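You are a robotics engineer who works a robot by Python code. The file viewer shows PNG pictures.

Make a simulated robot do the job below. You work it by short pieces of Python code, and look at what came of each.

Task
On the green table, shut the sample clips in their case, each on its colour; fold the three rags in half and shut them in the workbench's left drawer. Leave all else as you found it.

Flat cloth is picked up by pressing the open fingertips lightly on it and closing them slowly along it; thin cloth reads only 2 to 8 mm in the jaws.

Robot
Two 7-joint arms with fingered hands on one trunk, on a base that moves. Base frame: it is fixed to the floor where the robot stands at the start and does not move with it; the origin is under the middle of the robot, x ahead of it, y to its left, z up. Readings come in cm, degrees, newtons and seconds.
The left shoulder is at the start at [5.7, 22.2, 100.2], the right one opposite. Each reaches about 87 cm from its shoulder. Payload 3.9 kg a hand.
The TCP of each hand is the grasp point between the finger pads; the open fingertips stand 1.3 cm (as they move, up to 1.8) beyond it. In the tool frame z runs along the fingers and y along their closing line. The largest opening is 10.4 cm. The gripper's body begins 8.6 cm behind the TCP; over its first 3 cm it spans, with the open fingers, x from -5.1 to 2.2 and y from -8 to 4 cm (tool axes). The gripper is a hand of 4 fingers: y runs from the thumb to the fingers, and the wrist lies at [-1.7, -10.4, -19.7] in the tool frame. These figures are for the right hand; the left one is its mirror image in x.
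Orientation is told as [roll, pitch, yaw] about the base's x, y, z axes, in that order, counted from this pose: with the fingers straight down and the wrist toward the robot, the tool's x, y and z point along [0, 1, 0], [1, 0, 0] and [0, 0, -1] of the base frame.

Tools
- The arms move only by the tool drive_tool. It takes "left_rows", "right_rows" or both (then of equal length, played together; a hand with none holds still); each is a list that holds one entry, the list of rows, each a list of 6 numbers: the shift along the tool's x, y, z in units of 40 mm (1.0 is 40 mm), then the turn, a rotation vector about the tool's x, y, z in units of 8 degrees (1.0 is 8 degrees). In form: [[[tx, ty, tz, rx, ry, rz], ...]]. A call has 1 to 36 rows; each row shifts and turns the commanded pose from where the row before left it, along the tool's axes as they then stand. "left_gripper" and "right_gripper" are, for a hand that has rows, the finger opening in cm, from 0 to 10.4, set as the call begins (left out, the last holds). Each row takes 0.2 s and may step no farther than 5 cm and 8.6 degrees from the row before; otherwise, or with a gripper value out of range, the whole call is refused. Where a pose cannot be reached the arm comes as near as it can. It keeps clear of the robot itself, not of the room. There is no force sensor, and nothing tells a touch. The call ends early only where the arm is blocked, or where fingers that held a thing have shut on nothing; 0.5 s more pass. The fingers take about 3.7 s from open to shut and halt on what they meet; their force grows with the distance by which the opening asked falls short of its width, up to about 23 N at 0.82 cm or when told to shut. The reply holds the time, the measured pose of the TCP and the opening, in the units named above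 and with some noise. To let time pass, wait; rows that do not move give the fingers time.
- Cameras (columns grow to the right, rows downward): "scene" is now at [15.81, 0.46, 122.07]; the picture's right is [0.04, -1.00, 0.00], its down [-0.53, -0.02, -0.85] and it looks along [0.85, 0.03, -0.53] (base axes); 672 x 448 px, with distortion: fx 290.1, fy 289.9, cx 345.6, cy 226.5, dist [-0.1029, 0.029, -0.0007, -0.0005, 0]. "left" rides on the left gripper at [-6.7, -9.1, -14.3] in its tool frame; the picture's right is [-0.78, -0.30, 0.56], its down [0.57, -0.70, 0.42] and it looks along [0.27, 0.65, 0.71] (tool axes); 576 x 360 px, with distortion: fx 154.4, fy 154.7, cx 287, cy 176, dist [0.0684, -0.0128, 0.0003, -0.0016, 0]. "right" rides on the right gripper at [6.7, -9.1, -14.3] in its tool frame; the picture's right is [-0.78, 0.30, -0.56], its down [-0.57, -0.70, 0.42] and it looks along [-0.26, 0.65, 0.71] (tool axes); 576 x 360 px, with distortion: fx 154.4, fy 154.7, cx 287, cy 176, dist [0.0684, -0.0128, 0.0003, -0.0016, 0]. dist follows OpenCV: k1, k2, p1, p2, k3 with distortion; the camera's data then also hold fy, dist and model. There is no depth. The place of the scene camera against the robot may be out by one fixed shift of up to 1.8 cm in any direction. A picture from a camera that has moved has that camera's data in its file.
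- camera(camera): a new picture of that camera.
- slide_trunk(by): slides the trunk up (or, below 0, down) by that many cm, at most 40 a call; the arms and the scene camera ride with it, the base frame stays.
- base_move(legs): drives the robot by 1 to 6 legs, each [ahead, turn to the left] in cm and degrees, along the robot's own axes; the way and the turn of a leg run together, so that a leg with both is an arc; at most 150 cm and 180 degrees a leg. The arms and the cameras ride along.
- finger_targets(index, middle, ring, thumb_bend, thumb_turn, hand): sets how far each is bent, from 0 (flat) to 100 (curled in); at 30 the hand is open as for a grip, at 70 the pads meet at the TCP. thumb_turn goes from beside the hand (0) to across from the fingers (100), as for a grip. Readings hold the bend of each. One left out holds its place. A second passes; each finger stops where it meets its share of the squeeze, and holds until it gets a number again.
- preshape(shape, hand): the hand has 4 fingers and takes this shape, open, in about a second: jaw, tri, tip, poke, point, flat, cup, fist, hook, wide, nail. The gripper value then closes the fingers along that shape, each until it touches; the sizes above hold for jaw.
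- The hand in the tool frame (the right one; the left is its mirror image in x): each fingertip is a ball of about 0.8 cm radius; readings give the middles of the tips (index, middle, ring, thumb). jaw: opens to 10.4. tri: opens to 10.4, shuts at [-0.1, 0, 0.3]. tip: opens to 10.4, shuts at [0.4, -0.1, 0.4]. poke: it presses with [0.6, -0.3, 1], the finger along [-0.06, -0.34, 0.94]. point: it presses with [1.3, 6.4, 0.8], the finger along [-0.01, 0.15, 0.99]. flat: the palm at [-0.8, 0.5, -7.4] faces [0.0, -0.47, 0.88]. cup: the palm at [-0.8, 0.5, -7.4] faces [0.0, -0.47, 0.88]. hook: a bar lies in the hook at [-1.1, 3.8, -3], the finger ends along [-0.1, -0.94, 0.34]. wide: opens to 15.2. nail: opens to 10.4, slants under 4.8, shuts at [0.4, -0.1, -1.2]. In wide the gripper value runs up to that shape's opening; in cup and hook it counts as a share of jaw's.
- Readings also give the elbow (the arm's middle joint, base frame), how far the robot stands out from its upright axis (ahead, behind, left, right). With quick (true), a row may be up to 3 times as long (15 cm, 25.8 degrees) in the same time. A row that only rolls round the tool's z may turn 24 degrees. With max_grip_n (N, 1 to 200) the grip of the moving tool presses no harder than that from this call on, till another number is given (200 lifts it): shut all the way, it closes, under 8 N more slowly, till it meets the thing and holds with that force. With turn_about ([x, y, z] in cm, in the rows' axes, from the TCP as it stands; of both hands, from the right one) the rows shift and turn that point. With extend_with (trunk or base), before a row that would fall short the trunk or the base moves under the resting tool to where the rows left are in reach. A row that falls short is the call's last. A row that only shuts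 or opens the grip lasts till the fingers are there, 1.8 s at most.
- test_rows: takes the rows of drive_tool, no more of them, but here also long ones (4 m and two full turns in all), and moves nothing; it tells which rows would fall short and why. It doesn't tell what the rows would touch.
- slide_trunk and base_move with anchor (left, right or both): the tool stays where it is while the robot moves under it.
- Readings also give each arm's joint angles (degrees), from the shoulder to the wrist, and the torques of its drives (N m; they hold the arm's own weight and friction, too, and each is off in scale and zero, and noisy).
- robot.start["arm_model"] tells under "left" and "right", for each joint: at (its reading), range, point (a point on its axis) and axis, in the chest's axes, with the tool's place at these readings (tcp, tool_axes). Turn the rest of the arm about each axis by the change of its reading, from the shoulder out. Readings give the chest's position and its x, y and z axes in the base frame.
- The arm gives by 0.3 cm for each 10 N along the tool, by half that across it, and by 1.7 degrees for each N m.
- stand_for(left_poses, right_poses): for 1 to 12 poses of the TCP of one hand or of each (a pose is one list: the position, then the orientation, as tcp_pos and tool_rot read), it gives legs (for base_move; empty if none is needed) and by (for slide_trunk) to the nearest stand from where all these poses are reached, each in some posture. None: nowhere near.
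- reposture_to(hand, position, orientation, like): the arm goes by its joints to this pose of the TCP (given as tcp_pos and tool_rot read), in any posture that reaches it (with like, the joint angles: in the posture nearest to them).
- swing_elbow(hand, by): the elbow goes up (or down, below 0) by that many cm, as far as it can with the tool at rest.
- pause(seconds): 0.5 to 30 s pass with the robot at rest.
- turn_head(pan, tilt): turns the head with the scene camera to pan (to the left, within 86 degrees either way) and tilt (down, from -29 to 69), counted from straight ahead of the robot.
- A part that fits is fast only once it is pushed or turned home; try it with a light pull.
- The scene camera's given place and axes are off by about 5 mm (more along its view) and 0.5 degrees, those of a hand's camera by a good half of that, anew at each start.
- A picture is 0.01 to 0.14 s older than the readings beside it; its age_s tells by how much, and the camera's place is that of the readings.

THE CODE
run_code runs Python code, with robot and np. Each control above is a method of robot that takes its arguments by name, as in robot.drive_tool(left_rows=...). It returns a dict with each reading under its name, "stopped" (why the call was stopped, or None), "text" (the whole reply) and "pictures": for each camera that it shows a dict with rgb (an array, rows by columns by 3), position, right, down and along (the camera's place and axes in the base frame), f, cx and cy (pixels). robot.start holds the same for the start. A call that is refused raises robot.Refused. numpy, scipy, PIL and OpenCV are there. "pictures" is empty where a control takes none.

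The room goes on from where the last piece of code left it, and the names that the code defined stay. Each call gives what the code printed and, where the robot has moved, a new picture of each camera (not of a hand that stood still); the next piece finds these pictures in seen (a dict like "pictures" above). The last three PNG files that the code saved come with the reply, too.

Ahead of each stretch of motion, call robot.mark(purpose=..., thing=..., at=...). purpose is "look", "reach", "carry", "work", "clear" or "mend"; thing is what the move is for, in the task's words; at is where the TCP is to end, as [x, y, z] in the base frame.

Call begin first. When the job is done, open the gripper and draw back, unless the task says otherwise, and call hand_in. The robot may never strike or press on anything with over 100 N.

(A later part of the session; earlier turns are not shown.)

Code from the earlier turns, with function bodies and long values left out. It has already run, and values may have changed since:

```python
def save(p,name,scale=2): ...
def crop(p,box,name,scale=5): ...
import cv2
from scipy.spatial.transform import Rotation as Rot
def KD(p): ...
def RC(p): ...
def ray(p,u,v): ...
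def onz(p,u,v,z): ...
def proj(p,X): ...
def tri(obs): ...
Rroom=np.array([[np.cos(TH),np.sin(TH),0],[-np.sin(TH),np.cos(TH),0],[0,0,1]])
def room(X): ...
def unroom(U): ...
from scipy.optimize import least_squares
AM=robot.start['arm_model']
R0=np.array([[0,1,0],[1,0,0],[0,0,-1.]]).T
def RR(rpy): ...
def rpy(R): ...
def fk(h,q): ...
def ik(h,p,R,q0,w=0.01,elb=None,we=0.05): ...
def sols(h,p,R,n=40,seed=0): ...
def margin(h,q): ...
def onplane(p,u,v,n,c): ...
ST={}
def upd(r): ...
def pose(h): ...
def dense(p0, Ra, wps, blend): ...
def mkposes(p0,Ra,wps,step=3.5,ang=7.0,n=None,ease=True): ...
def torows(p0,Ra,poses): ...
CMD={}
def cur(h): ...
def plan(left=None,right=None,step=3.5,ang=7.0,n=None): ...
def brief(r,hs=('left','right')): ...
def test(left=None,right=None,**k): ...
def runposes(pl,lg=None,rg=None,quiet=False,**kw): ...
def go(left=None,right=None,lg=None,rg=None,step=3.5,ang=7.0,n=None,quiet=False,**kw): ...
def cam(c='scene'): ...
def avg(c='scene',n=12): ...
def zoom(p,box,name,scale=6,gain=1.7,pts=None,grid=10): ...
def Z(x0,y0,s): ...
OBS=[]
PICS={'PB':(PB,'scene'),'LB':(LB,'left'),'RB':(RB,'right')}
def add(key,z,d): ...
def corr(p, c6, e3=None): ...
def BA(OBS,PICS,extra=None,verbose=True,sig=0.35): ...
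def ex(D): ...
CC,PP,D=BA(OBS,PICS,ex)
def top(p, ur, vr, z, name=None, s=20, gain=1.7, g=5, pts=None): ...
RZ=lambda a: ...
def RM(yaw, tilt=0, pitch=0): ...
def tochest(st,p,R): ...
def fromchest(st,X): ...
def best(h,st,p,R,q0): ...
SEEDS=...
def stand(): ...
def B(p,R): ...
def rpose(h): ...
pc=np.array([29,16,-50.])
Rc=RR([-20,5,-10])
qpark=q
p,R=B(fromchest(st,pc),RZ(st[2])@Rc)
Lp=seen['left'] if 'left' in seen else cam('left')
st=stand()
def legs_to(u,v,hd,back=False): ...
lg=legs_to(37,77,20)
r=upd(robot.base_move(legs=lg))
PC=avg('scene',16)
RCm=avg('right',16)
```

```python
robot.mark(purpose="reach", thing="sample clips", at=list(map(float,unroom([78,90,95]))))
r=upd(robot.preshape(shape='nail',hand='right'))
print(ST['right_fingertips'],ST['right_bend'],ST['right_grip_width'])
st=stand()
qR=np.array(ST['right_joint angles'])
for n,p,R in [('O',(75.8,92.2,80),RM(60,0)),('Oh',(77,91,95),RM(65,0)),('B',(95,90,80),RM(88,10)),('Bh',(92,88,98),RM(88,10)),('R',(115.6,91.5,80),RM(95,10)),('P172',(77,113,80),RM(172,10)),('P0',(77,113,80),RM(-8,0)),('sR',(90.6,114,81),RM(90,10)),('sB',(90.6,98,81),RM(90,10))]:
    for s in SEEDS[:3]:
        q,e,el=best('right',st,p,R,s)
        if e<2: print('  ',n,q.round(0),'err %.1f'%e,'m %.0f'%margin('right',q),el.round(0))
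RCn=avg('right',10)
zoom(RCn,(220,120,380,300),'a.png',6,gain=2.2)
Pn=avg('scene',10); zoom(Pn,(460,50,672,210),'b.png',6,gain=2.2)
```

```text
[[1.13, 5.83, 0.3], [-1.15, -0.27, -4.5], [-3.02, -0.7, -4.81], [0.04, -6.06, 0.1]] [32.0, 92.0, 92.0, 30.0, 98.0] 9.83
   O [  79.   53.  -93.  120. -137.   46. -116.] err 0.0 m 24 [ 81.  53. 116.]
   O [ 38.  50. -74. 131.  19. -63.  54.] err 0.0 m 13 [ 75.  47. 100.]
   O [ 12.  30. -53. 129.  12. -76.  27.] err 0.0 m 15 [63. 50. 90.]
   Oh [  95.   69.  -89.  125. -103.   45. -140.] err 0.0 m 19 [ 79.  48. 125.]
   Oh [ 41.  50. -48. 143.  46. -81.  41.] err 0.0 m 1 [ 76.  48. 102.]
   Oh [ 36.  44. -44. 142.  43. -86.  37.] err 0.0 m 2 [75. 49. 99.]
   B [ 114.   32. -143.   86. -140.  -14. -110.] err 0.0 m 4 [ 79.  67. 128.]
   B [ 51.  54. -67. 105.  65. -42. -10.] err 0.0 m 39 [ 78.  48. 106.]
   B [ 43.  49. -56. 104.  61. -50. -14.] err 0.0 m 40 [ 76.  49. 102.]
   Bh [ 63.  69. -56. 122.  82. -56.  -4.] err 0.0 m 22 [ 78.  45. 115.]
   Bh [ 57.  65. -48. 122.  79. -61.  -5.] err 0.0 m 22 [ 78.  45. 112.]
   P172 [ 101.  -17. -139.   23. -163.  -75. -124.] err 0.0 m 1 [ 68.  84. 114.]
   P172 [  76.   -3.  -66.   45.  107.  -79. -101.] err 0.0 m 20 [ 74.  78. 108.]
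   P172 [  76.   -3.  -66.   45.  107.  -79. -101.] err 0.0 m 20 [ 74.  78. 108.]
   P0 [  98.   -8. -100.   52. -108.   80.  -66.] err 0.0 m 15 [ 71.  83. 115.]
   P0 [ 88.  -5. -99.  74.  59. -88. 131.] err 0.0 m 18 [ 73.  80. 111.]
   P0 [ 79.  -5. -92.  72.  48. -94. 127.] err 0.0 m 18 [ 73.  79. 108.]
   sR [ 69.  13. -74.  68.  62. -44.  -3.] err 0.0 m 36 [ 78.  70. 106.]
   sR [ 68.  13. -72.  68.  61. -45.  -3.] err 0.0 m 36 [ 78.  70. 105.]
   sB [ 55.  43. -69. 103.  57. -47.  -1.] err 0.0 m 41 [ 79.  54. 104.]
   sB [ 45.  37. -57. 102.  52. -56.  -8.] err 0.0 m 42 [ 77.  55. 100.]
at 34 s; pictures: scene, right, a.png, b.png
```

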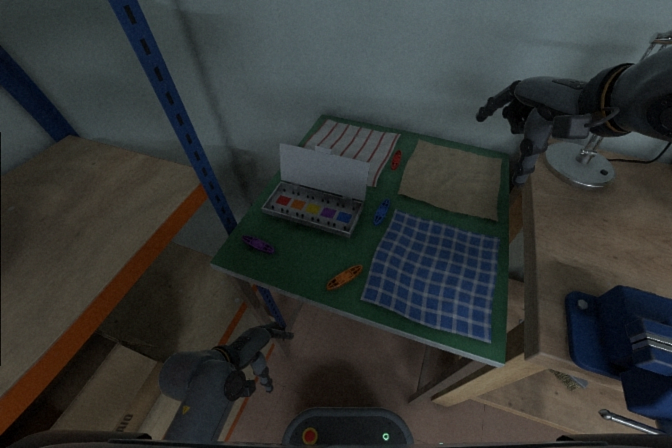

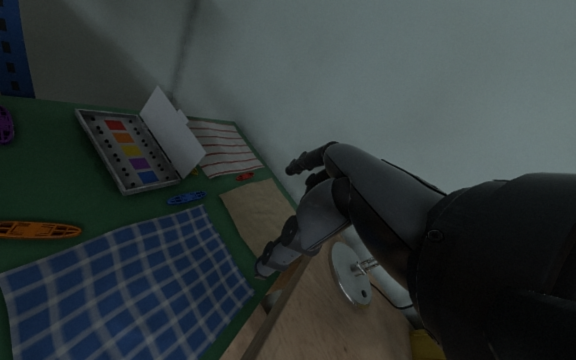

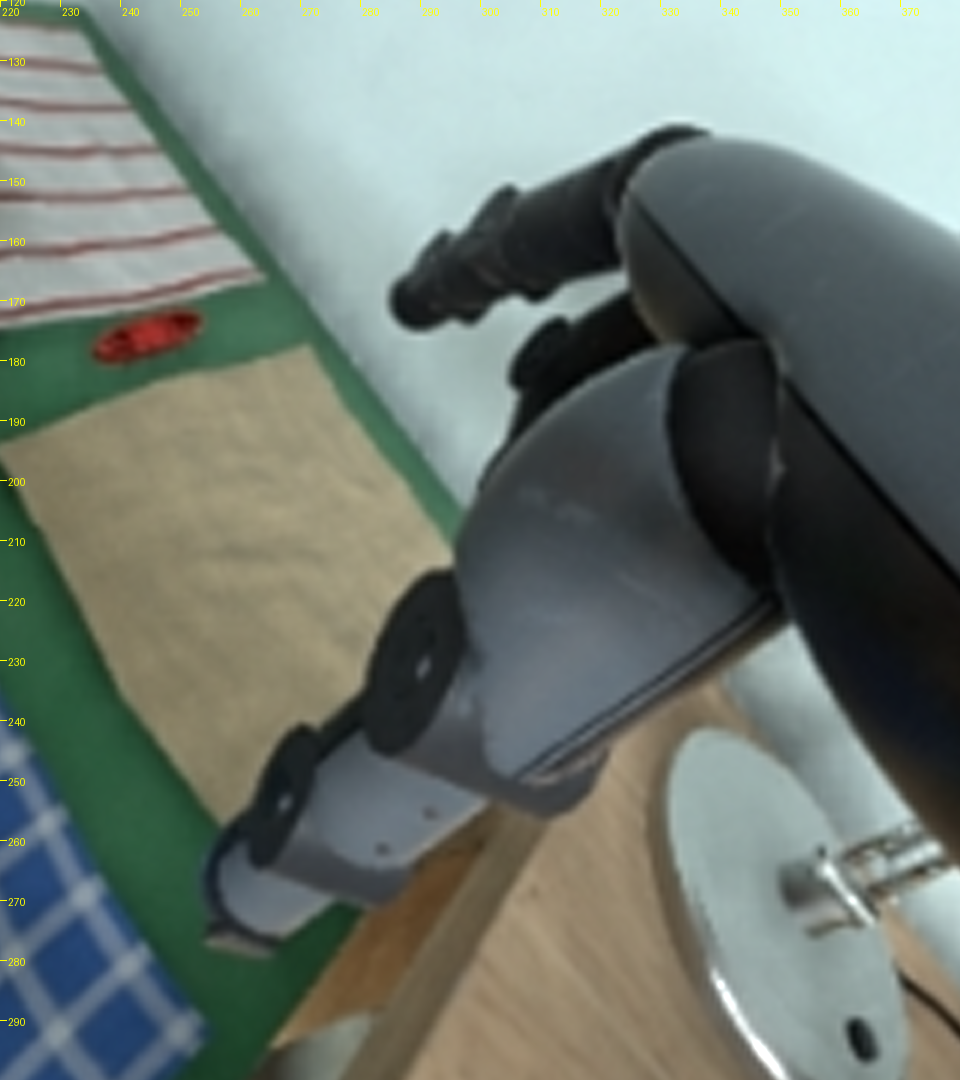

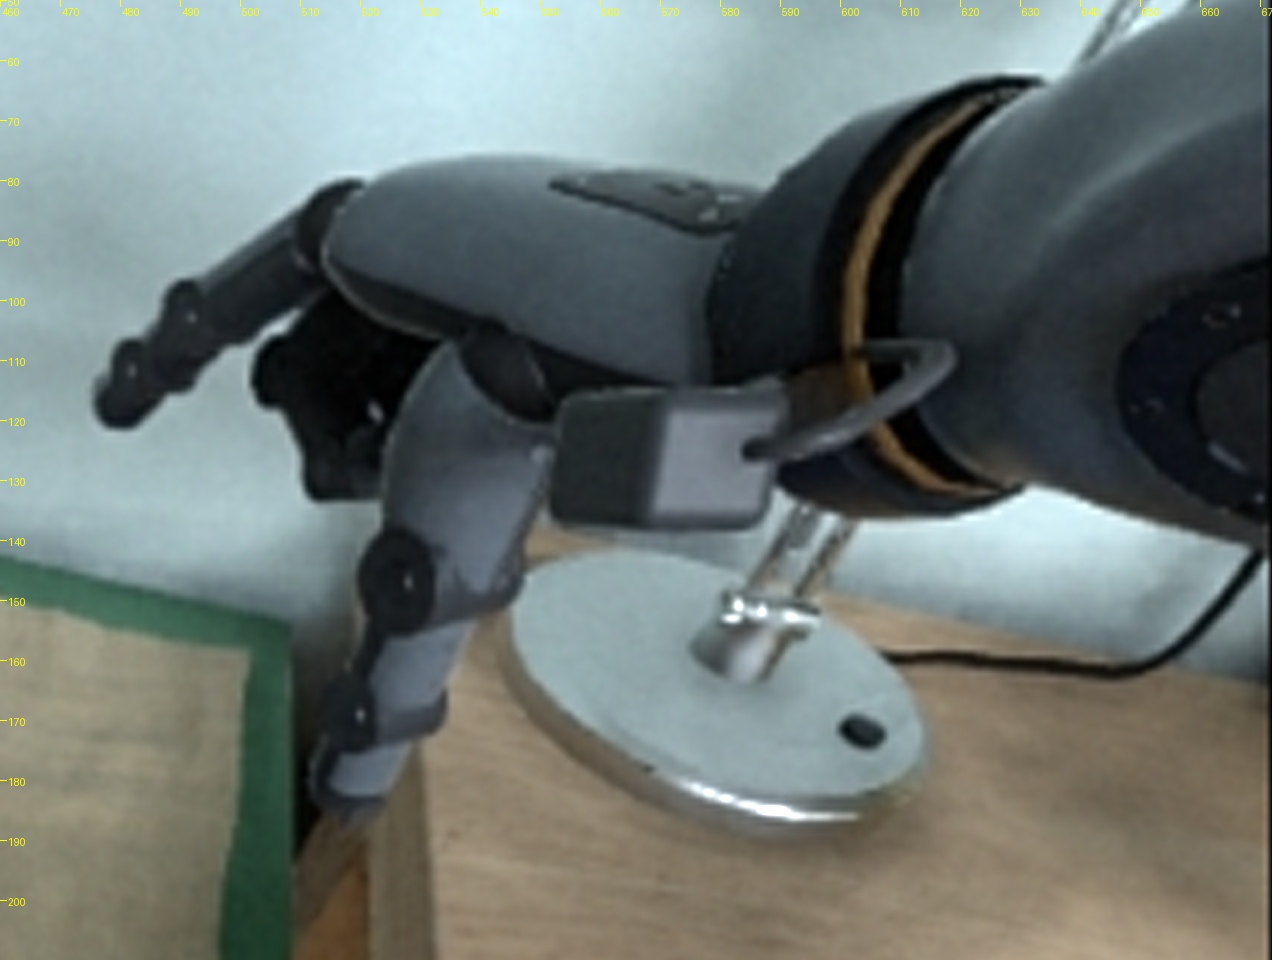

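```python
def jac(h,q):
    t,R,_=fk(h,q); J=np.zeros((6,7))
    for i in range(7):
        d=np.zeros(7); d[i]=0.1; t2,R2,_=fk(h,q+d); J[:3,i]=(t2-t)/0.1; J[3:,i]=Rot.from_matrix(R2@R.T).as_rotvec()*30/0.1
    return t,R,J
def follow(h,q,poses_c,W=np.ones(7)):
    q=np.array(q,float); rg=np.array(AM[h]['range']); out=[]
    for p,R in poses_c:
        for it in range(4):
            t,Rq,J=jac(h,q); e=np.r_[p-t,Rot.from_matrix(R@Rq.T).as_rotvec()*30]
            w=W.copy()
            for k in range(4):
                Jw=J*w; dq=w*(Jw.T@np.linalg.solve(Jw@Jw.T+1e-4*np.eye(6),e))
                bad=((q+dq>rg[:,1]-1)&(dq>0)|(q+dq<rg[:,0]+1)&(dq<0))&(w>0.01)
                if not bad.any(): break
                w[bad]=1e-3
            q=np.clip(q+dq,rg[:,0]+.5,rg[:,1]-.5)
        out.append((q.copy(),np.linalg.norm(e)))
    return out
for h,tp,tr,got in (('right',[48,-22,108-114.7],[0,-15,10],[74.1,115.8,-58.9,132.7,-94.4,44.6,-140.0]),('left',[49,27,108-114.7],[0,-15,-10],[-26.9,93.8,38.0,143.3,66.0,-54.3,49.8])):
    t,R,_=fk(h,AM[h]['at']); o=follow(h,AM[h]['at'],mkposes(t,R,[(tp,RR(tr))],step=2)); print(h,o[-1][0].round(0),got)
def family(h,st,p,R,q0,zs):
    pc,Rc=tochest(st,p,R); q=np.array(q0,float); out=[]
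    rg=np.array(AM[h]['range'])
    for z in zs:
        def f(qq):
            t,Rq,pts=fk(h,qq); return np.r_[t-pc,Rot.from_matrix(Rq@Rc.T).as_rotvec()*30,0.1*(pts[3][2]+st[3]-z)]
        s=least_squares(f,np.clip(q,rg[:,0]+1.5,rg[:,1]-1.5),bounds=(rg[:,0]+1,rg[:,1]-1),max_nfev=60); q=s.x
        out.append((q,np.linalg.norm(s.fun[:6]),fromchest(st,fk(h,q)[2][3])))
    return out
for n,p,R,q0 in [('O',(75.8,92.2,80),RM(60,8),[38,50,-74,131,19,-63,54]),('Oh',(77,91,95),RM(62,8),[41,50,-48,143,46,-81,41]),('sB',(90.6,98,81),RM(90,8),[55,43,-69,103,57,-47,-1]),('sR',(90.6,114,81),RM(90,8),[69,13,-74,68,62,-44,-3]),('B',(95,90,80),RM(88,15),[51,54,-67,105,65,-42,-10])]:
    for q,e,el in family('right',stand(),p,R,q0,[105,110,115,120]): print(n,q.round(0),'e %.1f m %.0f'%(e,margin('right',q)),el.round(0))
```

```text
right [  75.  115.  -60.  133.  -95.   45. -140.] [74.1, 115.8, -58.9, 132.7, -94.4, 44.6, -140.0]
left [-35.  96.  45. 143.  66. -51.  50.] [-26.9, 93.8, 38.0, 143.3, 66.0, -54.3, 49.8]
O [ 54.  50. -90. 131.  14. -67.  66.] e 0.0 m 13 [ 78.  50. 105.]
O [  67.   51. -101.  132.   15.  -62.   77.] e 0.0 m 12 [ 81.  52. 110.]
O [  80.   50. -113.  132.   15.  -57.   87.] e 0.0 m 12 [ 82.  55. 115.]
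O [  93.   46. -124.  131.   14.  -52.   99.] e 0.0 m 13 [ 82.  58. 120.]
Oh [ 46.  48. -55. 143.  37. -88.  46.] e 0.2 m 1 [ 77.  50. 103.]
Oh [ 52.  52. -59. 143.  40. -83.  50.] e 0.5 m 1 [ 78.  50. 106.]
Oh [ 59.  56. -65. 143.  43. -78.  54.] e 0.8 m 1 [ 79.  49. 110.]
Oh [ 71.  61. -75. 143.  46. -71.  59.] e 1.1 m 1 [ 80.  49. 115.]
sB [ 56.  43. -70. 102.  61. -46.  -2.] e 0.0 m 42 [ 79.  54. 105.]
sB [ 68.  47. -83. 103.  64. -37.   5.] e 0.0 m 41 [ 81.  55. 110.]
sB [ 80.  48. -98. 103.  66. -27.  13.] e 0.0 m 41 [ 82.  56. 115.]
sB [  93.   45. -114.  102.   64.  -15.   25.] e 0.0 m 33 [ 82.  59. 120.]
sR [ 68.  12. -70.  66.  64. -46.  -6.] e 0.0 m 35 [ 78.  71. 105.]
sR [ 79.  16. -87.  67.  76. -36.  -0.] e 0.0 m 39 [ 79.  71. 110.]
sR [  90.   15. -103.   68.   91.  -25.    2.] e 0.0 m 38 [ 79.  73. 115.]
sR [ 104.    7. -121.   64.  129.  -15.  -14.] e 0.0 m 26 [ 76.  77. 120.]
B [ 48.  54. -66. 107.  55. -42.  -6.] e 0.0 m 37 [ 77.  48. 105.]
B [ 61.  58. -82. 108.  55. -33.   3.] e 0.0 m 36 [ 79.  48. 110.]
B [  75.   59. -100.  107.   52.  -23.   15.] e 0.0 m 37 [ 80.  50. 115.]
B [  90.   56. -121.  105.   36.  -11.   41.] e 0.0 m 26 [ 81.  53. 120.]
at 34 s; pictures: none, as the robot has not moved
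```

```python
st=stand(); qR=np.array(ST['right_joint angles'])
pH,RH=np.array([93,88,98.]),RM(88,12)
(q,e,el),=family('right',st,pH,RH,[63,69,-56,122,82,-56,-4],[122]); print(q.round(0),e,el)
qH=q
for s in np.linspace(0,1,11):
    t,R,pts=fk('right',qR+(q-qR)*s); print(round(s,2),fromchest(st,t).round(0),'elb',fromchest(st,pts[3]).round(0),'wr',fromchest(st,pts[5]).round(0),'cam',fromchest(st,t+R@[6.7,-9.1,-14.3]).round(0))
def sim(h,wps,q=None,start=None,st=None,every=2):
    st=st or stand(); q=ST[h+'_joint angles'] if q is None else q
    p0,Ra=start or rpose(h)
    ps=mkposes(p0,Ra,wps,step=3,ang=7); o=follow(h,q,[tochest(st,*x) for x in ps])
    for i,(x,(qq,e)) in enumerate(zip(ps,o)):
        if i%every==every-1 or i==len(ps)-1 or e>0.3: print(x[0].round(0),qq.round(0),'e%.1f m%.0f'%(e,margin(h,qq)),'elb',fromchest(st,fk(h,qq)[2][3]).round(0))
    return o[-1][0]
q=sim('right',[((95,90,80),RM(88,12)),((94,90,86),None),((90.6,98,86),RM(90,12)),((90.6,98,81),None),((88,98,90),None),((77,113,88),RM(172,8)),((77,113,80),None),((77,113,86),None),((88,102,86),RM(90,8))],q=qH,start=(pH,RH),every=3)
```

```text
[ 84.  75. -81. 122.  87. -42.  -3.] 7.728008646300667e-14 [ 77.55  45.   122.  ]
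0.0 [ 90.  73. 108.] elb [ 61.  34. 127.] wr [ 77.  64. 124.] cam [ 76.  72. 120.]
0.1 [ 85.  81. 111.] elb [ 63.  34. 126.] wr [ 78.  65. 125.] cam [ 75.  75. 126.]
0.2 [ 82.  86. 117.] elb [ 65.  35. 125.] wr [ 78.  66. 127.] cam [ 78.  75. 131.]
0.3 [ 83.  89. 124.] elb [ 67.  36. 125.] wr [ 79.  68. 128.] cam [ 83.  74. 134.]
0.4 [ 86.  90. 128.] elb [ 69.  37. 124.] wr [ 81.  69. 128.] cam [ 88.  73. 134.]
0.5 [ 92.  90. 130.] elb [ 70.  38. 124.] wr [ 83.  70. 128.] cam [ 93.  72. 130.]
0.6 [ 98.  89. 127.] elb [ 72.  39. 123.] wr [ 85.  71. 127.] cam [ 95.  72. 124.]
0.7 [102.  89. 121.] elb [ 74.  40. 123.] wr [ 87.  72. 126.] cam [ 94.  73. 118.]
0.8 [102.  89. 113.] elb [ 75.  42. 123.] wr [ 89.  74. 124.] cam [ 91.  74. 114.]
0.9 [ 99.  88. 105.] elb [ 76.  43. 122.] wr [ 90.  76. 121.] cam [ 87.  77. 111.]
1.0 [93. 88. 98.] elb [ 78.  45. 122.] wr [ 90.  78. 118.] cam [ 83.  79. 111.]
[94. 89. 90.] [ 78.  69. -86. 118.  75. -36.   0.] e0.0 m26 elb [ 79.  47. 119.]
[95. 90. 83.] [ 71.  62. -90. 110.  66. -30.   3.] e0.0 m34 elb [ 80.  49. 114.]
[94. 90. 84.] [ 73.  63. -89. 112.  66. -31.   3.] e0.0 m32 elb [ 80.  48. 115.]
[92. 95. 86.] [ 75.  56. -88. 111.  64. -35.  10.] e0.0 m33 elb [ 81.  52. 115.]
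[91. 98. 81.] [ 71.  48. -90. 104.  56. -33.  13.] e0.0 m40 elb [ 81.  55. 112.]
[89. 98. 88.] [ 77.  53. -87. 113.  60. -39.  16.] e0.0 m31 elb [ 81.  54. 115.]
[ 86. 100.  90.] [ 82.  50. -86. 111.  79. -38.  -5.] e0.0 m33 elb [ 82.  56. 117.]
[ 83. 104.  89.] [ 83.  40. -81. 100. 101. -44. -38.] e0.0 m44 elb [ 82.  61. 116.]
[ 81. 108.  89.] [ 82.  27. -75.  84. 113. -59. -64.] e0.0 m50 elb [ 81.  67. 114.]
[ 78. 112.  88.] [ 84.  10. -71.  62. 118. -75. -86.] e0.0 m33 elb [ 78.  74. 113.]
[ 77. 113.  83.] [ 82.  -2. -72.  45. 116. -80. -99.] e0.0 m21 elb [ 74.  79. 110.]
[ 77. 113.  86.] [ 84.   2. -71.  50. 117. -81. -96.] e0.0 m25 elb [ 75.  78. 112.]
[ 80. 110.  86.] [ 81.  18. -75.  72. 115. -64. -74.] e0.0 m41 elb [ 80.  71. 112.]
[ 82. 108.  86.] [ 82.  30. -81.  87. 109. -48. -51.] e0.0 m53 elb [ 82.  65. 114.]
[ 85. 105.  86.] [ 86.  39. -91.  98.  95. -34. -20.] e0.0 m46 elb [ 82.  62. 117.]
[ 88. 102.  86.] [ 88.  45. -98. 105.  68. -30.  19.] e0.0 m39 elb [ 82.  59. 118.]
at 34 s; pictures: none, as the robot has not moved
```

```python
robot.mark(purpose="reach", thing="blue sample clip", at=unroom([95,90,80]).tolist())
p,R=B(pH,RH)
r=upd(robot.reposture_to(hand='right',position=p.tolist(),orientation=rpy(R).tolist(),like=qH.tolist())); CMD.clear(); brief(r,('right',))
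def G(left=None,right=None,**k):
    cv=lambda w:None if w is None else [B(x[0],x[1])+tuple(x[2:]) for x in w]
    r=go(cv(left),cv(right),quiet=True,**k); rb([h for h,w in (('left',left),('right',right)) if w is not None],r); return r
def ytp(R):
    # yaw, tilt, pitch as in RM
    a=Rot.from_matrix(R@R0.T).as_matrix(); z=np.degrees(np.arctan2(R[0,0]*-1,R[1,0]))
    best_=least_squares(lambda x:Rot.from_matrix(RM(*x).T@R).as_rotvec(),[z,0,0]); return best_.x
def rb(hs=('right',),r=None):
    for h in hs:
        p,R=rpose(h); print(h,'t',ST['t'],'stop',ST.get('stopped'),p,ytp(R).round(1),'grip',ST[h+'_grip_width'],'q',np.round(ST[h+'_joint angles']).tolist(),'elb',room(ST[h+'_elbow']).round(0),'chest z',ST['chest position'][2])
        print('   tips',ST[h+'_fingertips'],'tq',ST[h+'_joint torques'])
RD=avg('right',12)
zoom(RD,(130,60,400,330),'a.png',4,gain=2)
rb()
```

```text
t 38.0 stopped: None
  right [63.79, 110.98, 98.0] [-11.9, 0.0, 104.8] grip 9.8 q [81.8, 74.5, -77.7, 122.0, 86.6, -43.8, -3.4] elb [61.49, 65.3, 121.28]
  base [13.5, 84.49, 36.4] chest [13.5, 84.63, 114.72] out [61.0, 24.0, 32.0, 51.0]
right t 38.0 stop None [92.99 87.97 98.  ] [88.1 11.9  0. ] grip 9.8 q [82.0, 74.0, -78.0, 122.0, 87.0, -44.0, -3.0] elb [ 78.  45. 121.] chest z 114.72
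   tips [[1.13, 5.83, 0.3], [-1.05, -0.31, -4.54], [-2.98, -0.69, -5.39], [0.04, -6.06, 0.1]] tq [11.43, 7.15, 10.99, -2.12, -1.13, 0.53, -0.17]
at 38 s; pictures: scene, right, a.png
```

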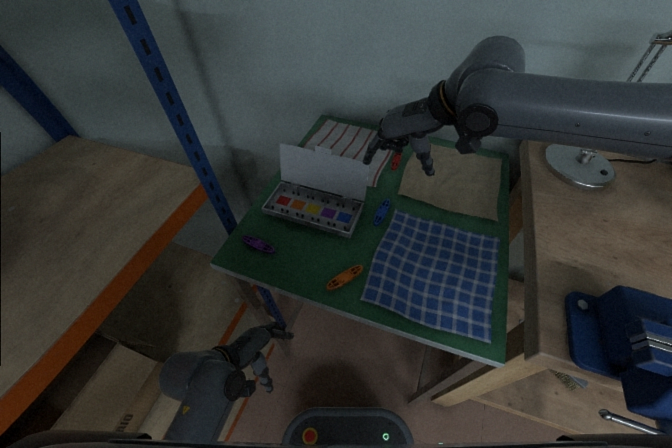

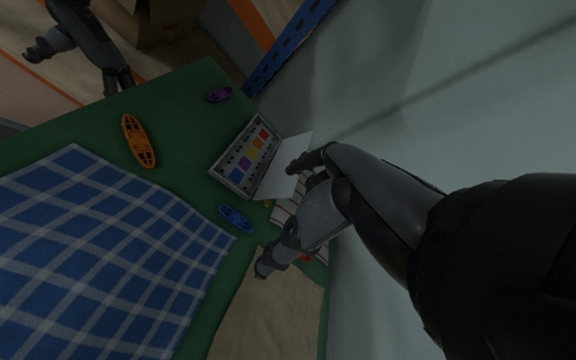

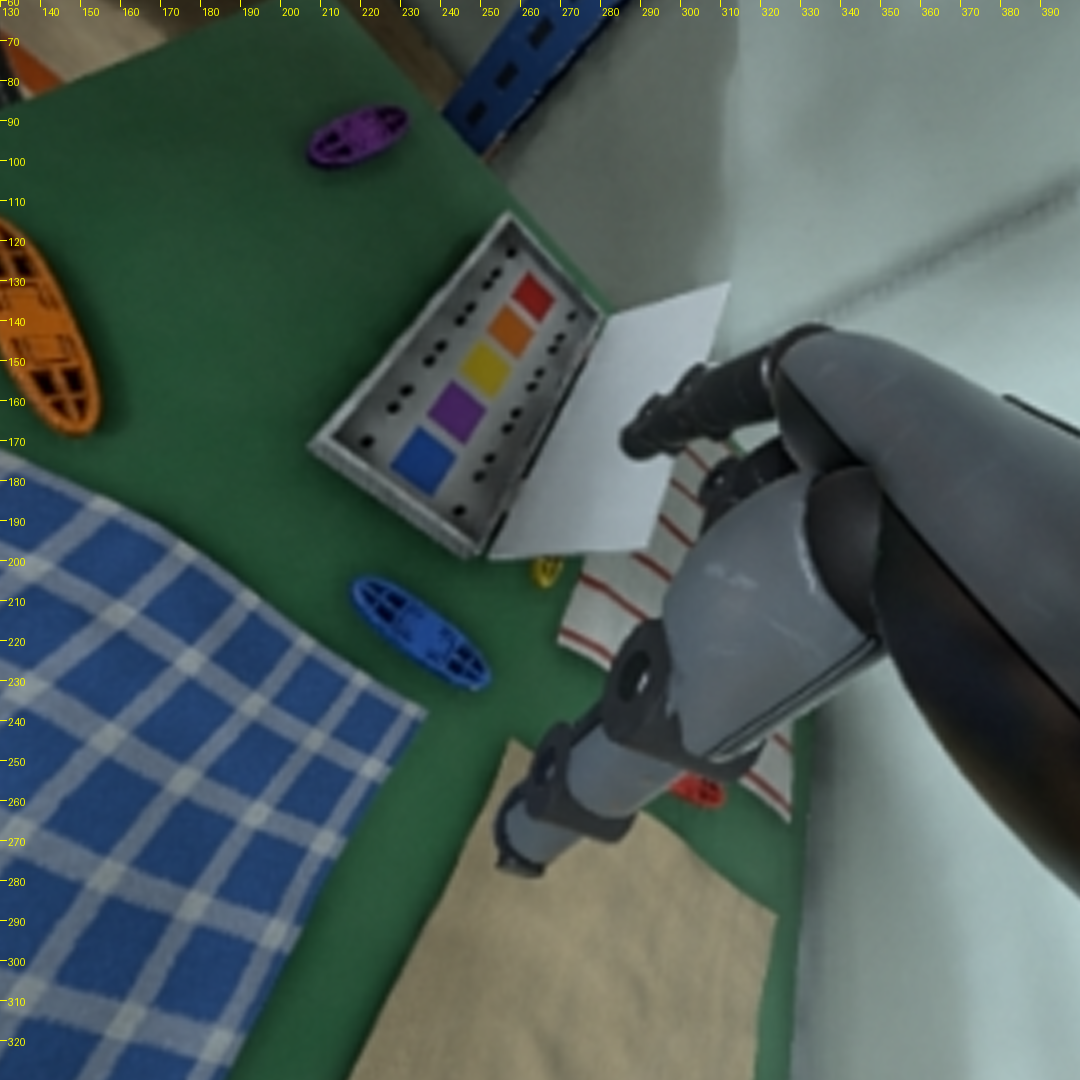

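```python
def C(p,c): return corr(p,CC[c])
def hsvmask(b,col):
    a=np.clip(b/ max(b.max(),1)*255,0,255).astype(np.uint8); h=cv2.cvtColor(a,cv2.COLOR_RGB2HSV).astype(float)
    H=h[...,0]*2;S=h[...,1]/255
    c=dict(r=0,o=27,y=55,p=280,b=220)[col]; tol=dict(r=14,o=13,y=14,p=28,b=18)[col]
    return (np.abs((H-c+180)%360-180)<tol)&(S>0.42)
def blob(p,col,cen,z,half=(2.2,2.0),s=20):
    ur=(cen[0]-half[0],cen[0]+half[0]);vr=(cen[1]-half[1],cen[1]+half[1])
    b=top(p,ur,vr,z,None,s); m=hsvmask(b,col).astype(np.uint8)
    m=cv2.morphologyEx(m,cv2.MORPH_CLOSE,np.ones((7,7),np.uint8))
    cs,_=cv2.findContours(m,cv2.RETR_EXTERNAL,cv2.CHAIN_APPROX_NONE)
    if not cs: return None
    c=cv2.convexHull(max(cs,key=cv2.contourArea)); M=cv2.moments(c)
    x,y=M['m10']/M['m00'],M['m01']/M['m00']
    cov=np.array([[M['mu02'],M['mu11']],[M['mu11'],M['mu20']]])/M['m00']/s/s; w,V=np.linalg.eigh(cov); ax=V[:,1]
    ang=(np.degrees(np.arctan2(ax[1],ax[0]))+90)%180-90
    return np.array([ur[1]-y/s,vr[1]-x/s,z]),ang,4*np.sqrt(w[::-1])
PICS.update(PC=(PC,'scene'),RC=(RCm,'right'),RD=(RD,'right'))
def addspots(key,cols='roypb'):
    p=C(*PICS[key])
    for c in cols:
        X,_,sz=blob(p,c,room(D['s'+c]),room(D['s'+c])[2],half=(2.3,2.2)); uv=proj(p,unroom(X))[0]
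        OBS[:]=[o for o in OBS if not(o[0]=='s'+c and o[1]==key)]; OBS.append(('s'+c,key,uv[0],uv[1])); print(key,c,X,sz)
for k in ('PB','LB','RB','PC','RC','RD'): addspots(k)
add('PC',Z(170,90,4),dict(lidTL=(437,211),lidTR=(798,292),rimFL=(363,470),rimFR=(720,577),rimBR=(775,450),blBL=(900,474),blFL=(760,836),beFL=(909,414),beBL=(993,196),whBL=(627,115),whBR=(922,176),whFR=(822,386),tBL=(606,97),tFL=(157,692),beFR=(1311,522)))
add('RD',Z(130,60,4),dict(lidTL=(731,282),lidTR=(648,548),rimFL=(508,210),rimFR=(307,442),blBL=(429,712),beFL=(510,737),beBL=(779,914),whFR=(557,643),whBR=(793,824)))
CC,PP,D=BA(OBS,PICS,ex)
top(PP['RD'],(82,106),(85,120),80.9,'a.png',s=36,gain=2.2,g=2)
top(PP['PC'],(82,106),(85,120),80.9,'b.png',s=36,gain=2.2,g=2);
```

```text
PB r [ 90.58 113.97  80.95] [3.2  2.68]
PB o [ 90.54 109.95  80.95] [3.33 2.75]
PB y [ 90.53 105.92  80.95] [3.2  2.79]
PB p [ 90.5  101.87  80.95] [3.16 2.59]
PB b [90.5  97.86 80.95] [3.6 3.2]
LB r [ 90.97 114.13  80.95] [2.61 2.08]
LB o [ 90.97 110.02  80.95] [2.81 2.27]
LB y [ 90.97 105.98  80.95] [2.74 2.3 ]
LB p [ 90.92 101.96  80.95] [2.77 2.25]
LB b [90.99 97.9  80.95] [3.49 3.18]
RB r [ 90.54 113.92  80.95] [3.06 2.54]
RB o [ 90.52 109.76  80.95] [3.49 2.72]
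RB y [ 90.51 105.95  80.95] [3.44 2.65]
RB p [ 90.49 101.86  80.95] [2.85 2.39]
RB b [90.5  97.81 80.95] [3.44 2.94]
PC r [ 90.5  113.84  80.95] [3.39 2.9 ]
PC o [ 90.49 109.81  80.95] [3.39 3.  ]
PC y [ 90.47 105.8   80.95] [3.41 2.96]
PC p [ 90.47 101.8   80.95] [3.34 2.83]
PC b [90.46 97.8  80.95] [3.63 3.16]
RC r [ 90.46 113.74  80.95] [3.38 2.96]
RC o [ 90.46 109.69  80.95] [3.49 3.05]
RC y [ 90.47 105.72  80.95] [3.51 3.03]
RC p [ 90.45 101.75  80.95] [3.21 2.85]
RC b [90.46 97.75 80.95] [3.6  3.09]
RD r [ 90.45 113.8   80.95] [3.34 2.89]
RD o [ 90.46 109.74  80.95] [3.46 3.  ]
RD y [ 90.46 105.79  80.95] [3.45 3.01]
RD p [ 90.47 101.79  80.95] [3.2  2.81]
RD b [90.45 97.81 80.95] [3.57 3.06]
{'scene': array([-0.24,  0.95,  0.3 ,  0.41, -0.47,  0.08]), 'left': array([ 0.08,  0.12, -0.06, -0.37,  0.15,  0.21]), 'right': array([ 0.14, -0.07,  0.02, -0.21, -0.2 ,  0.24])}
PB [ 0.  0. -0. -0. -0.  0.]
LB [-0.06 -0.04 -0.06 -0.12  0.06  0.08]
RB [ 0.05  0.03  0.08 -0.18 -0.08  0.01]
PC [-0.   -0.    0.    0.01 -0.01 -0.  ]
RC [-0.01  0.    0.01  0.   -0.    0.02]
RD [ 0.03 -0.   -0.01  0.05  0.    0.06]
beBL [127.11  87.31  81.11] [('PB', 0.2), ('RB', 0.1), ('LB', 0.2), ('PC', 0.1), ('RD', 0.0)]
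beBR [127.06  62.42  80.8 ] [('PB', 0.2), ('RB', 0.5), ('LB', 0.0)]
beFL [102.03  87.85  81.16] [('PB', 0.3), ('RB', 0.2), ('LB', 0.3), ('PC', 0.1), ('RD', 0.5)]
beFR [102.18  63.    80.62] [('PB', 0.1), ('RB', 0.4), ('LB', 0.0), ('PC', 0.1)]
blBL [97.54 87.21 80.52] [('PB', 0.4), ('RB', 0.2), ('LB', 0.5), ('PC', 0.0), ('RD', 0.2)]
blBR [96.49 62.48 80.93] [('PB', 0.2), ('RB', 0.2), ('LB', 0.2)]
blFL [72.34 87.7  80.81] [('PB', 0.1), ('RB', 0.2), ('LB', 0.4), ('PC', 0.1)]
blFR [72.01 62.88 80.77] [('PB', 0.2), ('RB', 0.2), ('LB', 0.0)]
cB [94.83 89.91 80.99] [('PB', 0.2), ('RB', 0.2), ('LB', 0.1)]
cO [75.6  92.12 81.09] [('PB', 0.3), ('RB', 0.1), ('LB', 0.1)]
cP [ 76.75 112.75  80.94] [('PB', 0.2), ('RB', 0.3), ('LB', 0.3)]
cR [115.24  91.41  80.93] [('PB', 0.2), ('RB', 0.2), ('LB', 0.3)]
lidBL [ 95.64 116.94  82.65] [('PB', 0.2), ('RB', 0.2), ('LB', 0.0)]
lidBR [95.73 94.52 82.43] [('PB', 0.1), ('RB', 0.6), ('LB', 0.3)]
lidTL [ 98.24 116.87  91.97] [('PB', 0.1), ('RB', 0.4), ('LB', 0.1), ('PC', 0.1), ('RD', 0.3)]
lidTR [98.6  94.84 91.58] [('PB', 0.5), ('RB', 0.4), ('LB', 0.9), ('PC', 0.9), ('RD', 0.3)]
rimBR [94.72 94.34 82.84] [('PB', 0.1), ('RB', 0.2), ('PC', 0.1)]
rimFL [ 85.52 116.77  82.37] [('PB', 0.4), ('RB', 0.3), ('PC', 0.4), ('RD', 0.2)]
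rimFR [85.32 94.35 82.09] [('PB', 1.1), ('RB', 0.3), ('PC', 0.5), ('RD', 0.9)]
sb [90.41 97.77 81.05] [('PB', 0.1), ('LB', 0.2), ('RB', 0.2), ('PC', 0.0), ('RC', 0.0), ('RD', 0.1)]
so [ 90.41 109.75  81.05] [('PB', 0.2), ('LB', 0.1), ('RB', 0.2), ('PC', 0.1), ('RC', 0.0), ('RD', 0.0)]
sp [ 90.4  101.78  81.05] [('PB', 0.1), ('LB', 0.0), ('RB', 0.1), ('PC', 0.0), ('RC', 0.1), ('RD', 0.1)]
sr [ 90.41 113.8   81.05] [('PB', 0.1), ('LB', 0.1), ('RB', 0.0), ('PC', 0.1), ('RC', 0.0), ('RD', 0.1)]
sy [ 90.4  105.77  81.05] [('PB', 0.1), ('LB', 0.1), ('RB', 0.2), ('PC', 0.0), ('RC', 0.1), ('RD', 0.0)]
tBL [131.65 121.24  80.16] [('PB', 0.5), ('RB', 0.5), ('LB', 0.3), ('PC', 0.1)]
tBR [130.97  60.19  80.16] [('PB', 0.5), ('LB', 0.4)]
tFL [ 69.13 120.82  80.14] [('PB', 0.5), ('RB', 0.3), ('PC', 0.1)]
tFR [69.4  60.   80.15] [('PB', 0.3), ('RB', 0.3)]
whBL [127.87 117.68  81.18] [('PB', 0.2), ('LB', 0.1), ('PC', 0.2)]
whBR [127.93  93.06  81.04] [('PB', 0.3), ('RB', 0.1), ('LB', 0.5), ('PC', 0.2), ('RD', 0.4)]
whFR [102.8   93.71  80.89] [('PB', 0.4), ('RB', 0.7), ('LB', 0.2), ('PC', 0.2), ('RD', 0.1)]
at 38 s; pictures: a.png, b.png
```

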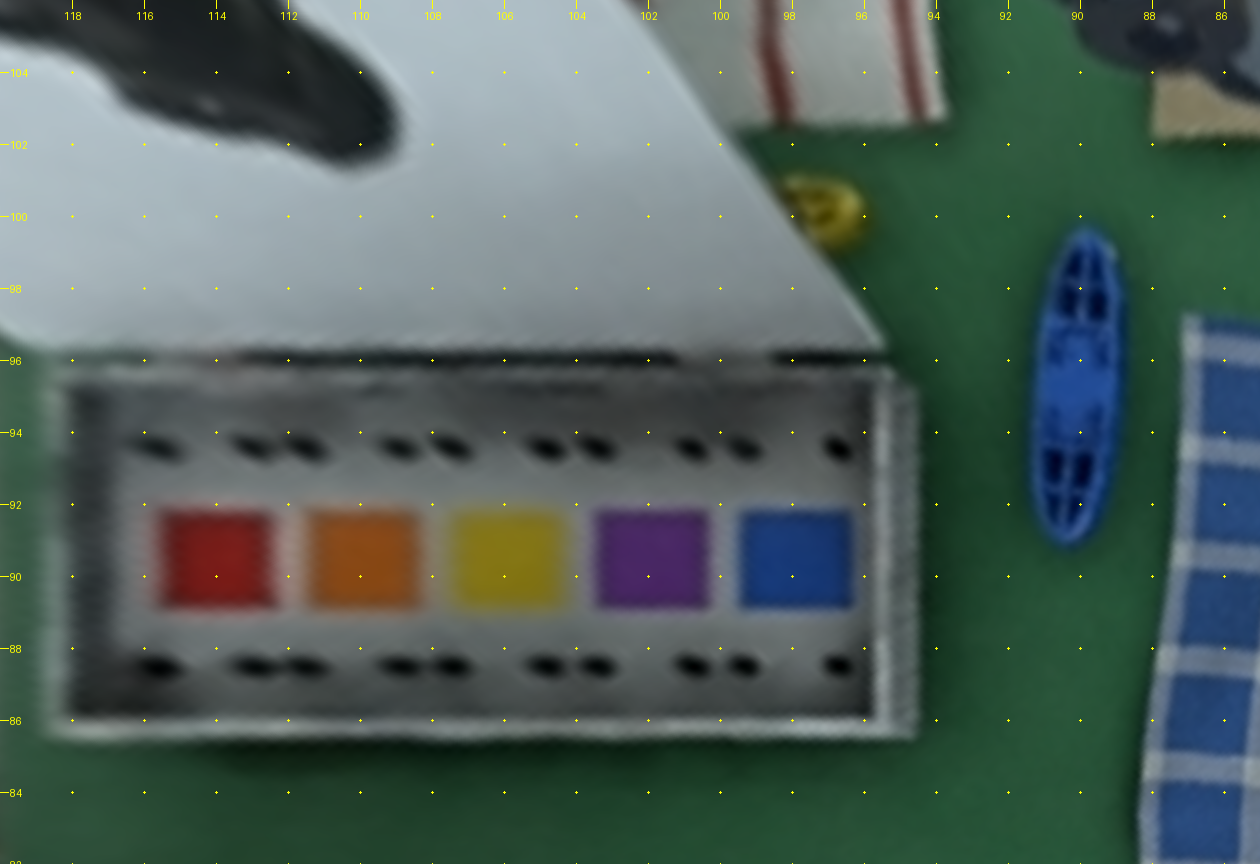

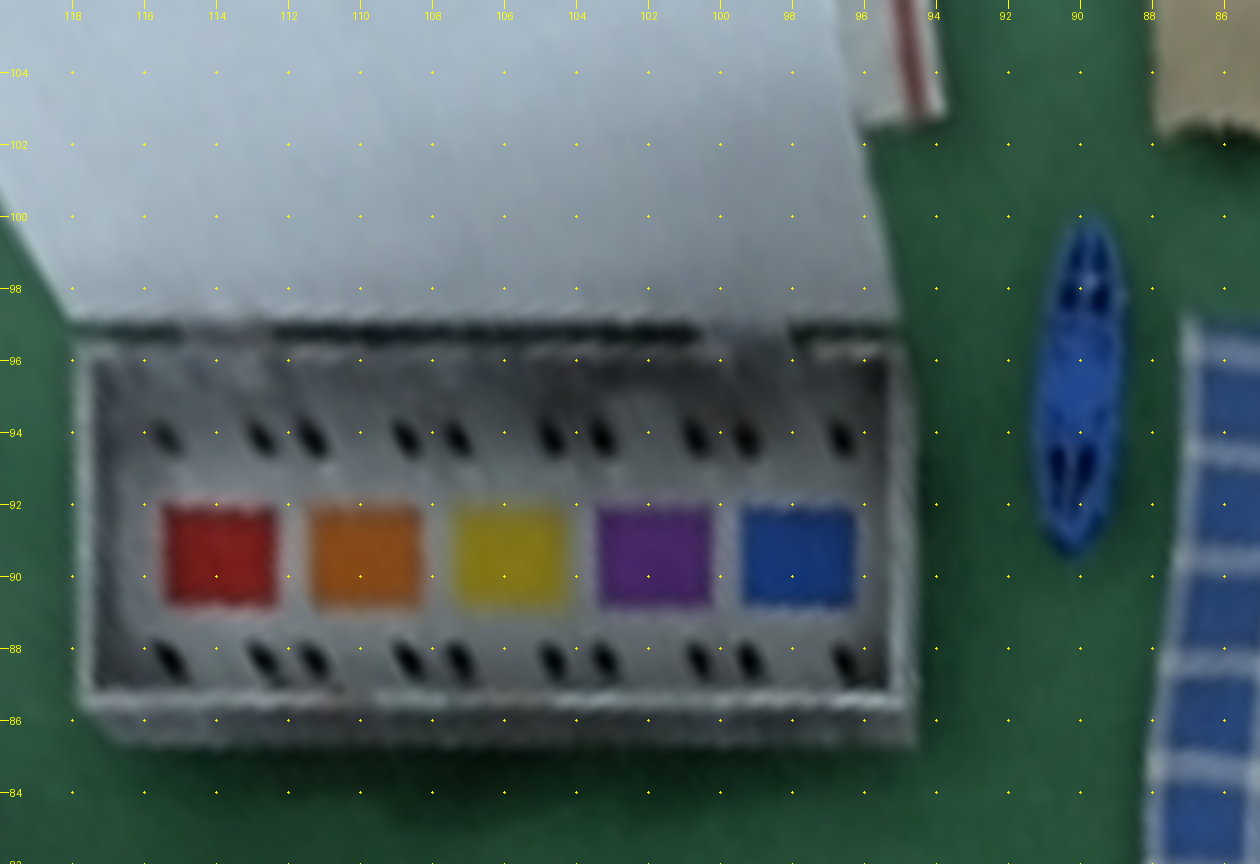

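```python
G(right=[((94.6,89.6,86),RM(86,12))],rg=3.5,step=1.2)
RE=avg('right',12); PE=avg('scene',12)
zoom(RE,(210,130,340,260),'a.png',8,gain=2.3)
zoom(PE,(330,120,450,240),'b.png',8,gain=2.3)
```

```text
right t 40.7 stop None [94.68 89.6  85.92] [86.  11.9  0.1] grip 3.48 q [71.0, 64.0, -85.0, 113.0, 67.0, -34.0, 4.0] elb [ 80.  48. 115.] chest z 114.63
   tips [[0.85, 2.44, -1.15], [-1.06, -0.27, -4.63], [-2.98, -0.69, -5.39], [-0.03, -2.61, -1.36]] tq [12.38, 7.11, 10.52, -0.6, -1.23, 0.69, -0.18]
at 41 s; pictures: scene, right, a.png, b.png
```

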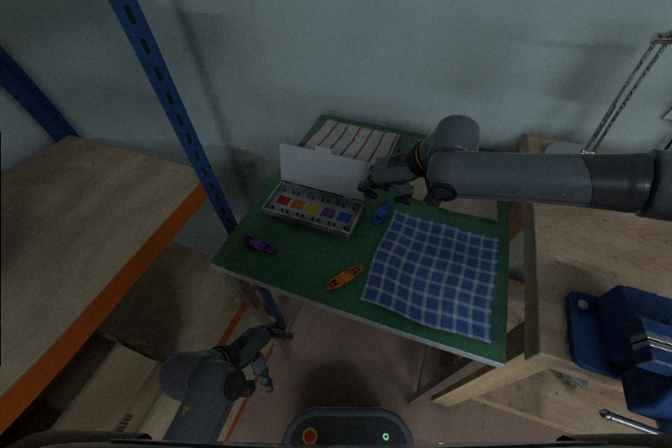

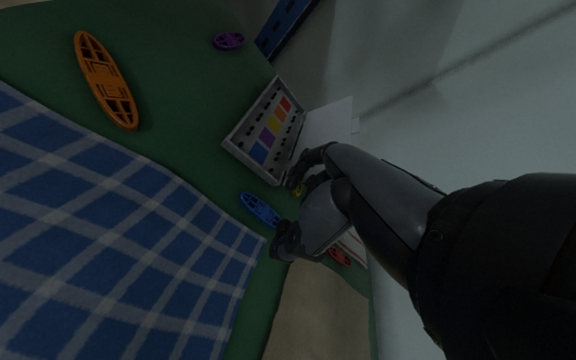

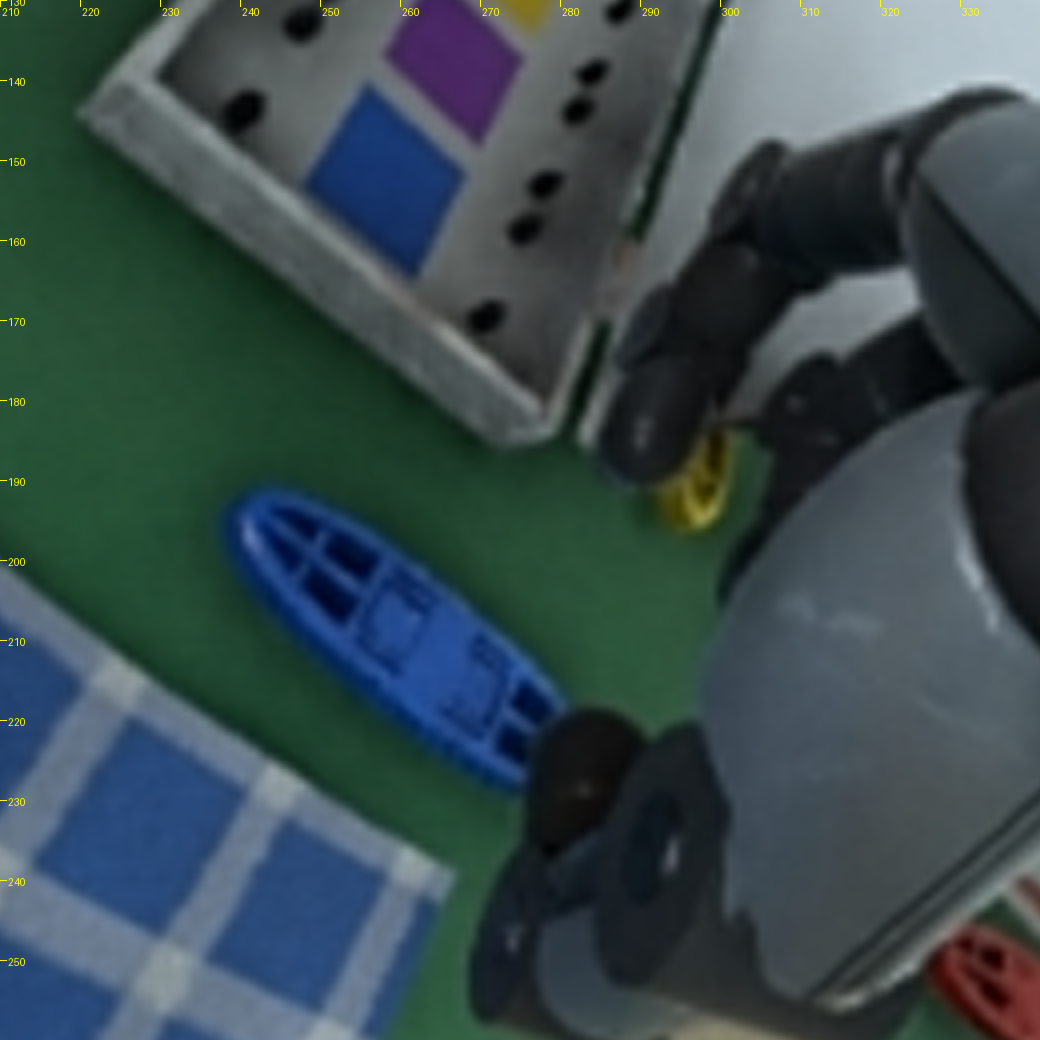

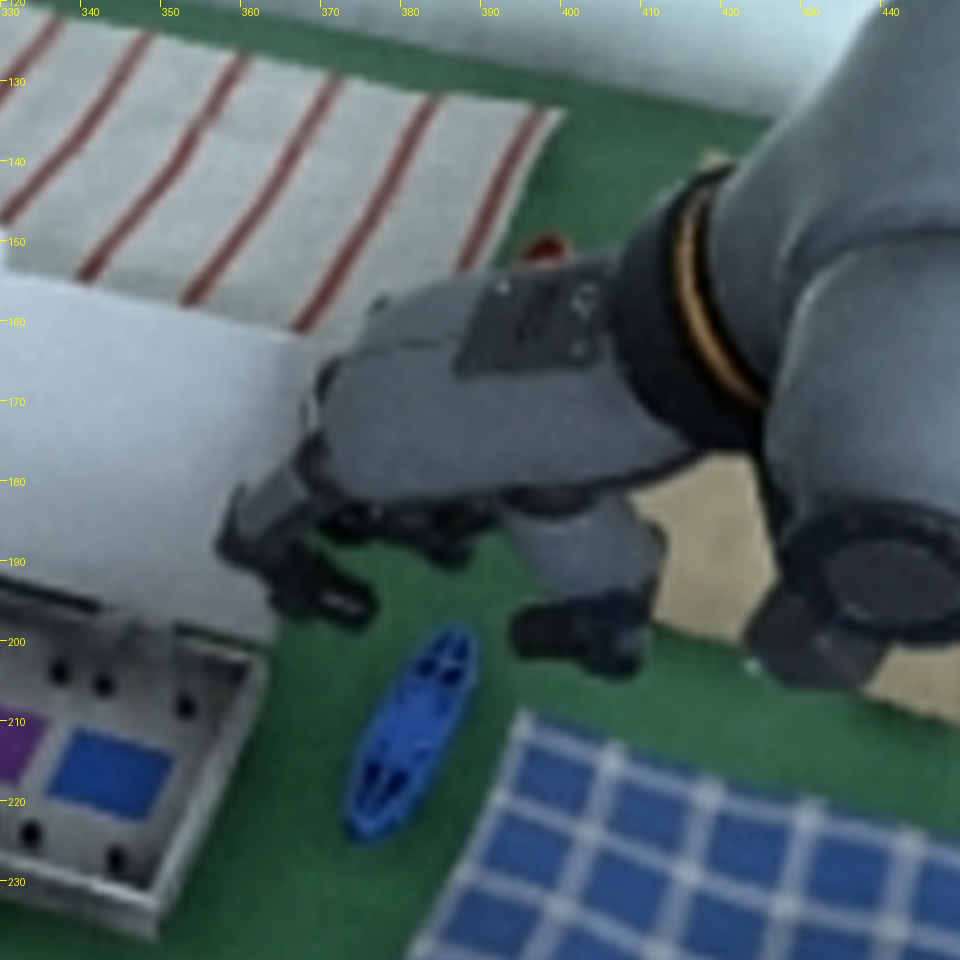

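```python
PICS.update(RE=(RE,'right'))
addspots('RE','royp')
add('RE',Z(210,130,8),dict(blBL=(456,872)))
CC,PP,D=BA(OBS,PICS,ex,verbose=False); print(CC); print([room(D[k]) for k in ('sr','sb','tFL')])
def sil(p,col,cen,z=80.7,half=6.5,s=6):
    # subpixel outline of a clip in the picture
    uv=proj(p,[unroom([cen[0]+a,cen[1]+b,z]) for a in(-half,half) for b in(-half,half)])
    x0,y0=np.maximum(uv.min(0).astype(int),0);x1,y1=uv.max(0).astype(int)
    a=p.get('rgbf',p['rgb']).astype(np.float32); M=np.array([[1/s,0,x0],[0,1/s,y0]],float)
    b=cv2.warpAffine(a,M,(int((x1-x0)*s),int((y1-y0)*s)),flags=cv2.INTER_CUBIC|cv2.WARP_INVERSE_MAP)
    t=b.sum(2)+6
    sc={'o':(b[...,0]-b[...,1]*0.85)/t,'r':(b[...,0]-b[...,1]*0.85)/t,'p':(b[...,0]*.5+b[...,2]*.5-b[...,1]*0.95)/t,'b':(b[...,2]-b[...,1]*1.25)/t,'y':(b[...,0]-b[...,1]*0.72)/t}[col]
    m=(sc>0).astype(np.uint8); n,lab=cv2.connectedComponents(m); c=(proj(p,unroom([cen[0],cen[1],z]))[0]-[x0,y0])*s
    m=(lab==lab[int(c[1]),int(c[0])]).astype(np.uint8)
    cs,_=cv2.findContours(m,cv2.RETR_EXTERNAL,cv2.CHAIN_APPROX_NONE); h=cv2.convexHull(max(cs,key=cv2.contourArea))[:,0,:]/s+[x0,y0]
    return h
DIRS=np.array([[np.cos(a),np.sin(a)] for a in np.linspace(0,2*np.pi,48,endpoint=False)])
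tt=np.linspace(0,2*np.pi,80,endpoint=False)
def clip_pts(u,v,ang,a,b,z0,z1):
    e=np.stack([a*np.cos(tt),b*np.sin(tt),0*tt],1)@RZ(ang).T+[u,v,0]
    return np.r_[e+[0,0,z0],e+[0,0,z1]]@Rroom
def fitclip(col,keys,x0):
    S={k:(sil(PP[k],col,x0)@DIRS.T).max(0) for k in keys}
    f=lambda x:np.concatenate([(proj(PP[k],clip_pts(*x[:7]))@DIRS.T).max(0)+x[7]-S[k] for k in keys])
    s=least_squares(f,np.r_[x0,0.3],loss='soft_l1',f_scale=0.4); print(col,s.x,np.sqrt(np.mean(s.fun**2))); return s.x
xo=fitclip('o',['PB','RB','PC','RD','RE','LB'],[75.6,92.1,-30,4.3,1.2,80.2,81.1])
xp=fitclip('p',['PB','RB','PC','RD','RE','LB'],[76.8,112.8,81,4.3,1.2,80.2,81.1])
zoom(RE,(65,20,155,140),'a.png',9,gain=2.6)
```

```text
RE r [ 90.41 113.72  81.05] [3.33 2.91]
RE o [ 90.41 109.72  81.05] [3.55 3.02]
RE y [ 90.41 105.72  81.05] [3.56 3.02]
RE p [ 90.4  101.73  81.05] [3.28 2.84]
{'scene': array([-0.25,  0.98,  0.29,  0.4 , -0.48,  0.07]), 'left': array([ 0.07,  0.15, -0.06, -0.4 ,  0.15,  0.21]), 'right': array([ 0.14, -0.07,  0.  , -0.22, -0.21,  0.22])}
[array([ 90.42, 113.87,  80.97]), array([90.42, 97.82, 80.97]), array([ 69.11, 120.9 ,  80.06])]
o [ 75.9   92.38 -34.95   4.33   1.17  80.18  81.07   0.64] 0.7364260808069081
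p [ 76.85 113.07  83.46   4.22   1.13  80.49  81.09   0.83] 0.2949745246609764
at 41 s; pictures: a.png
```

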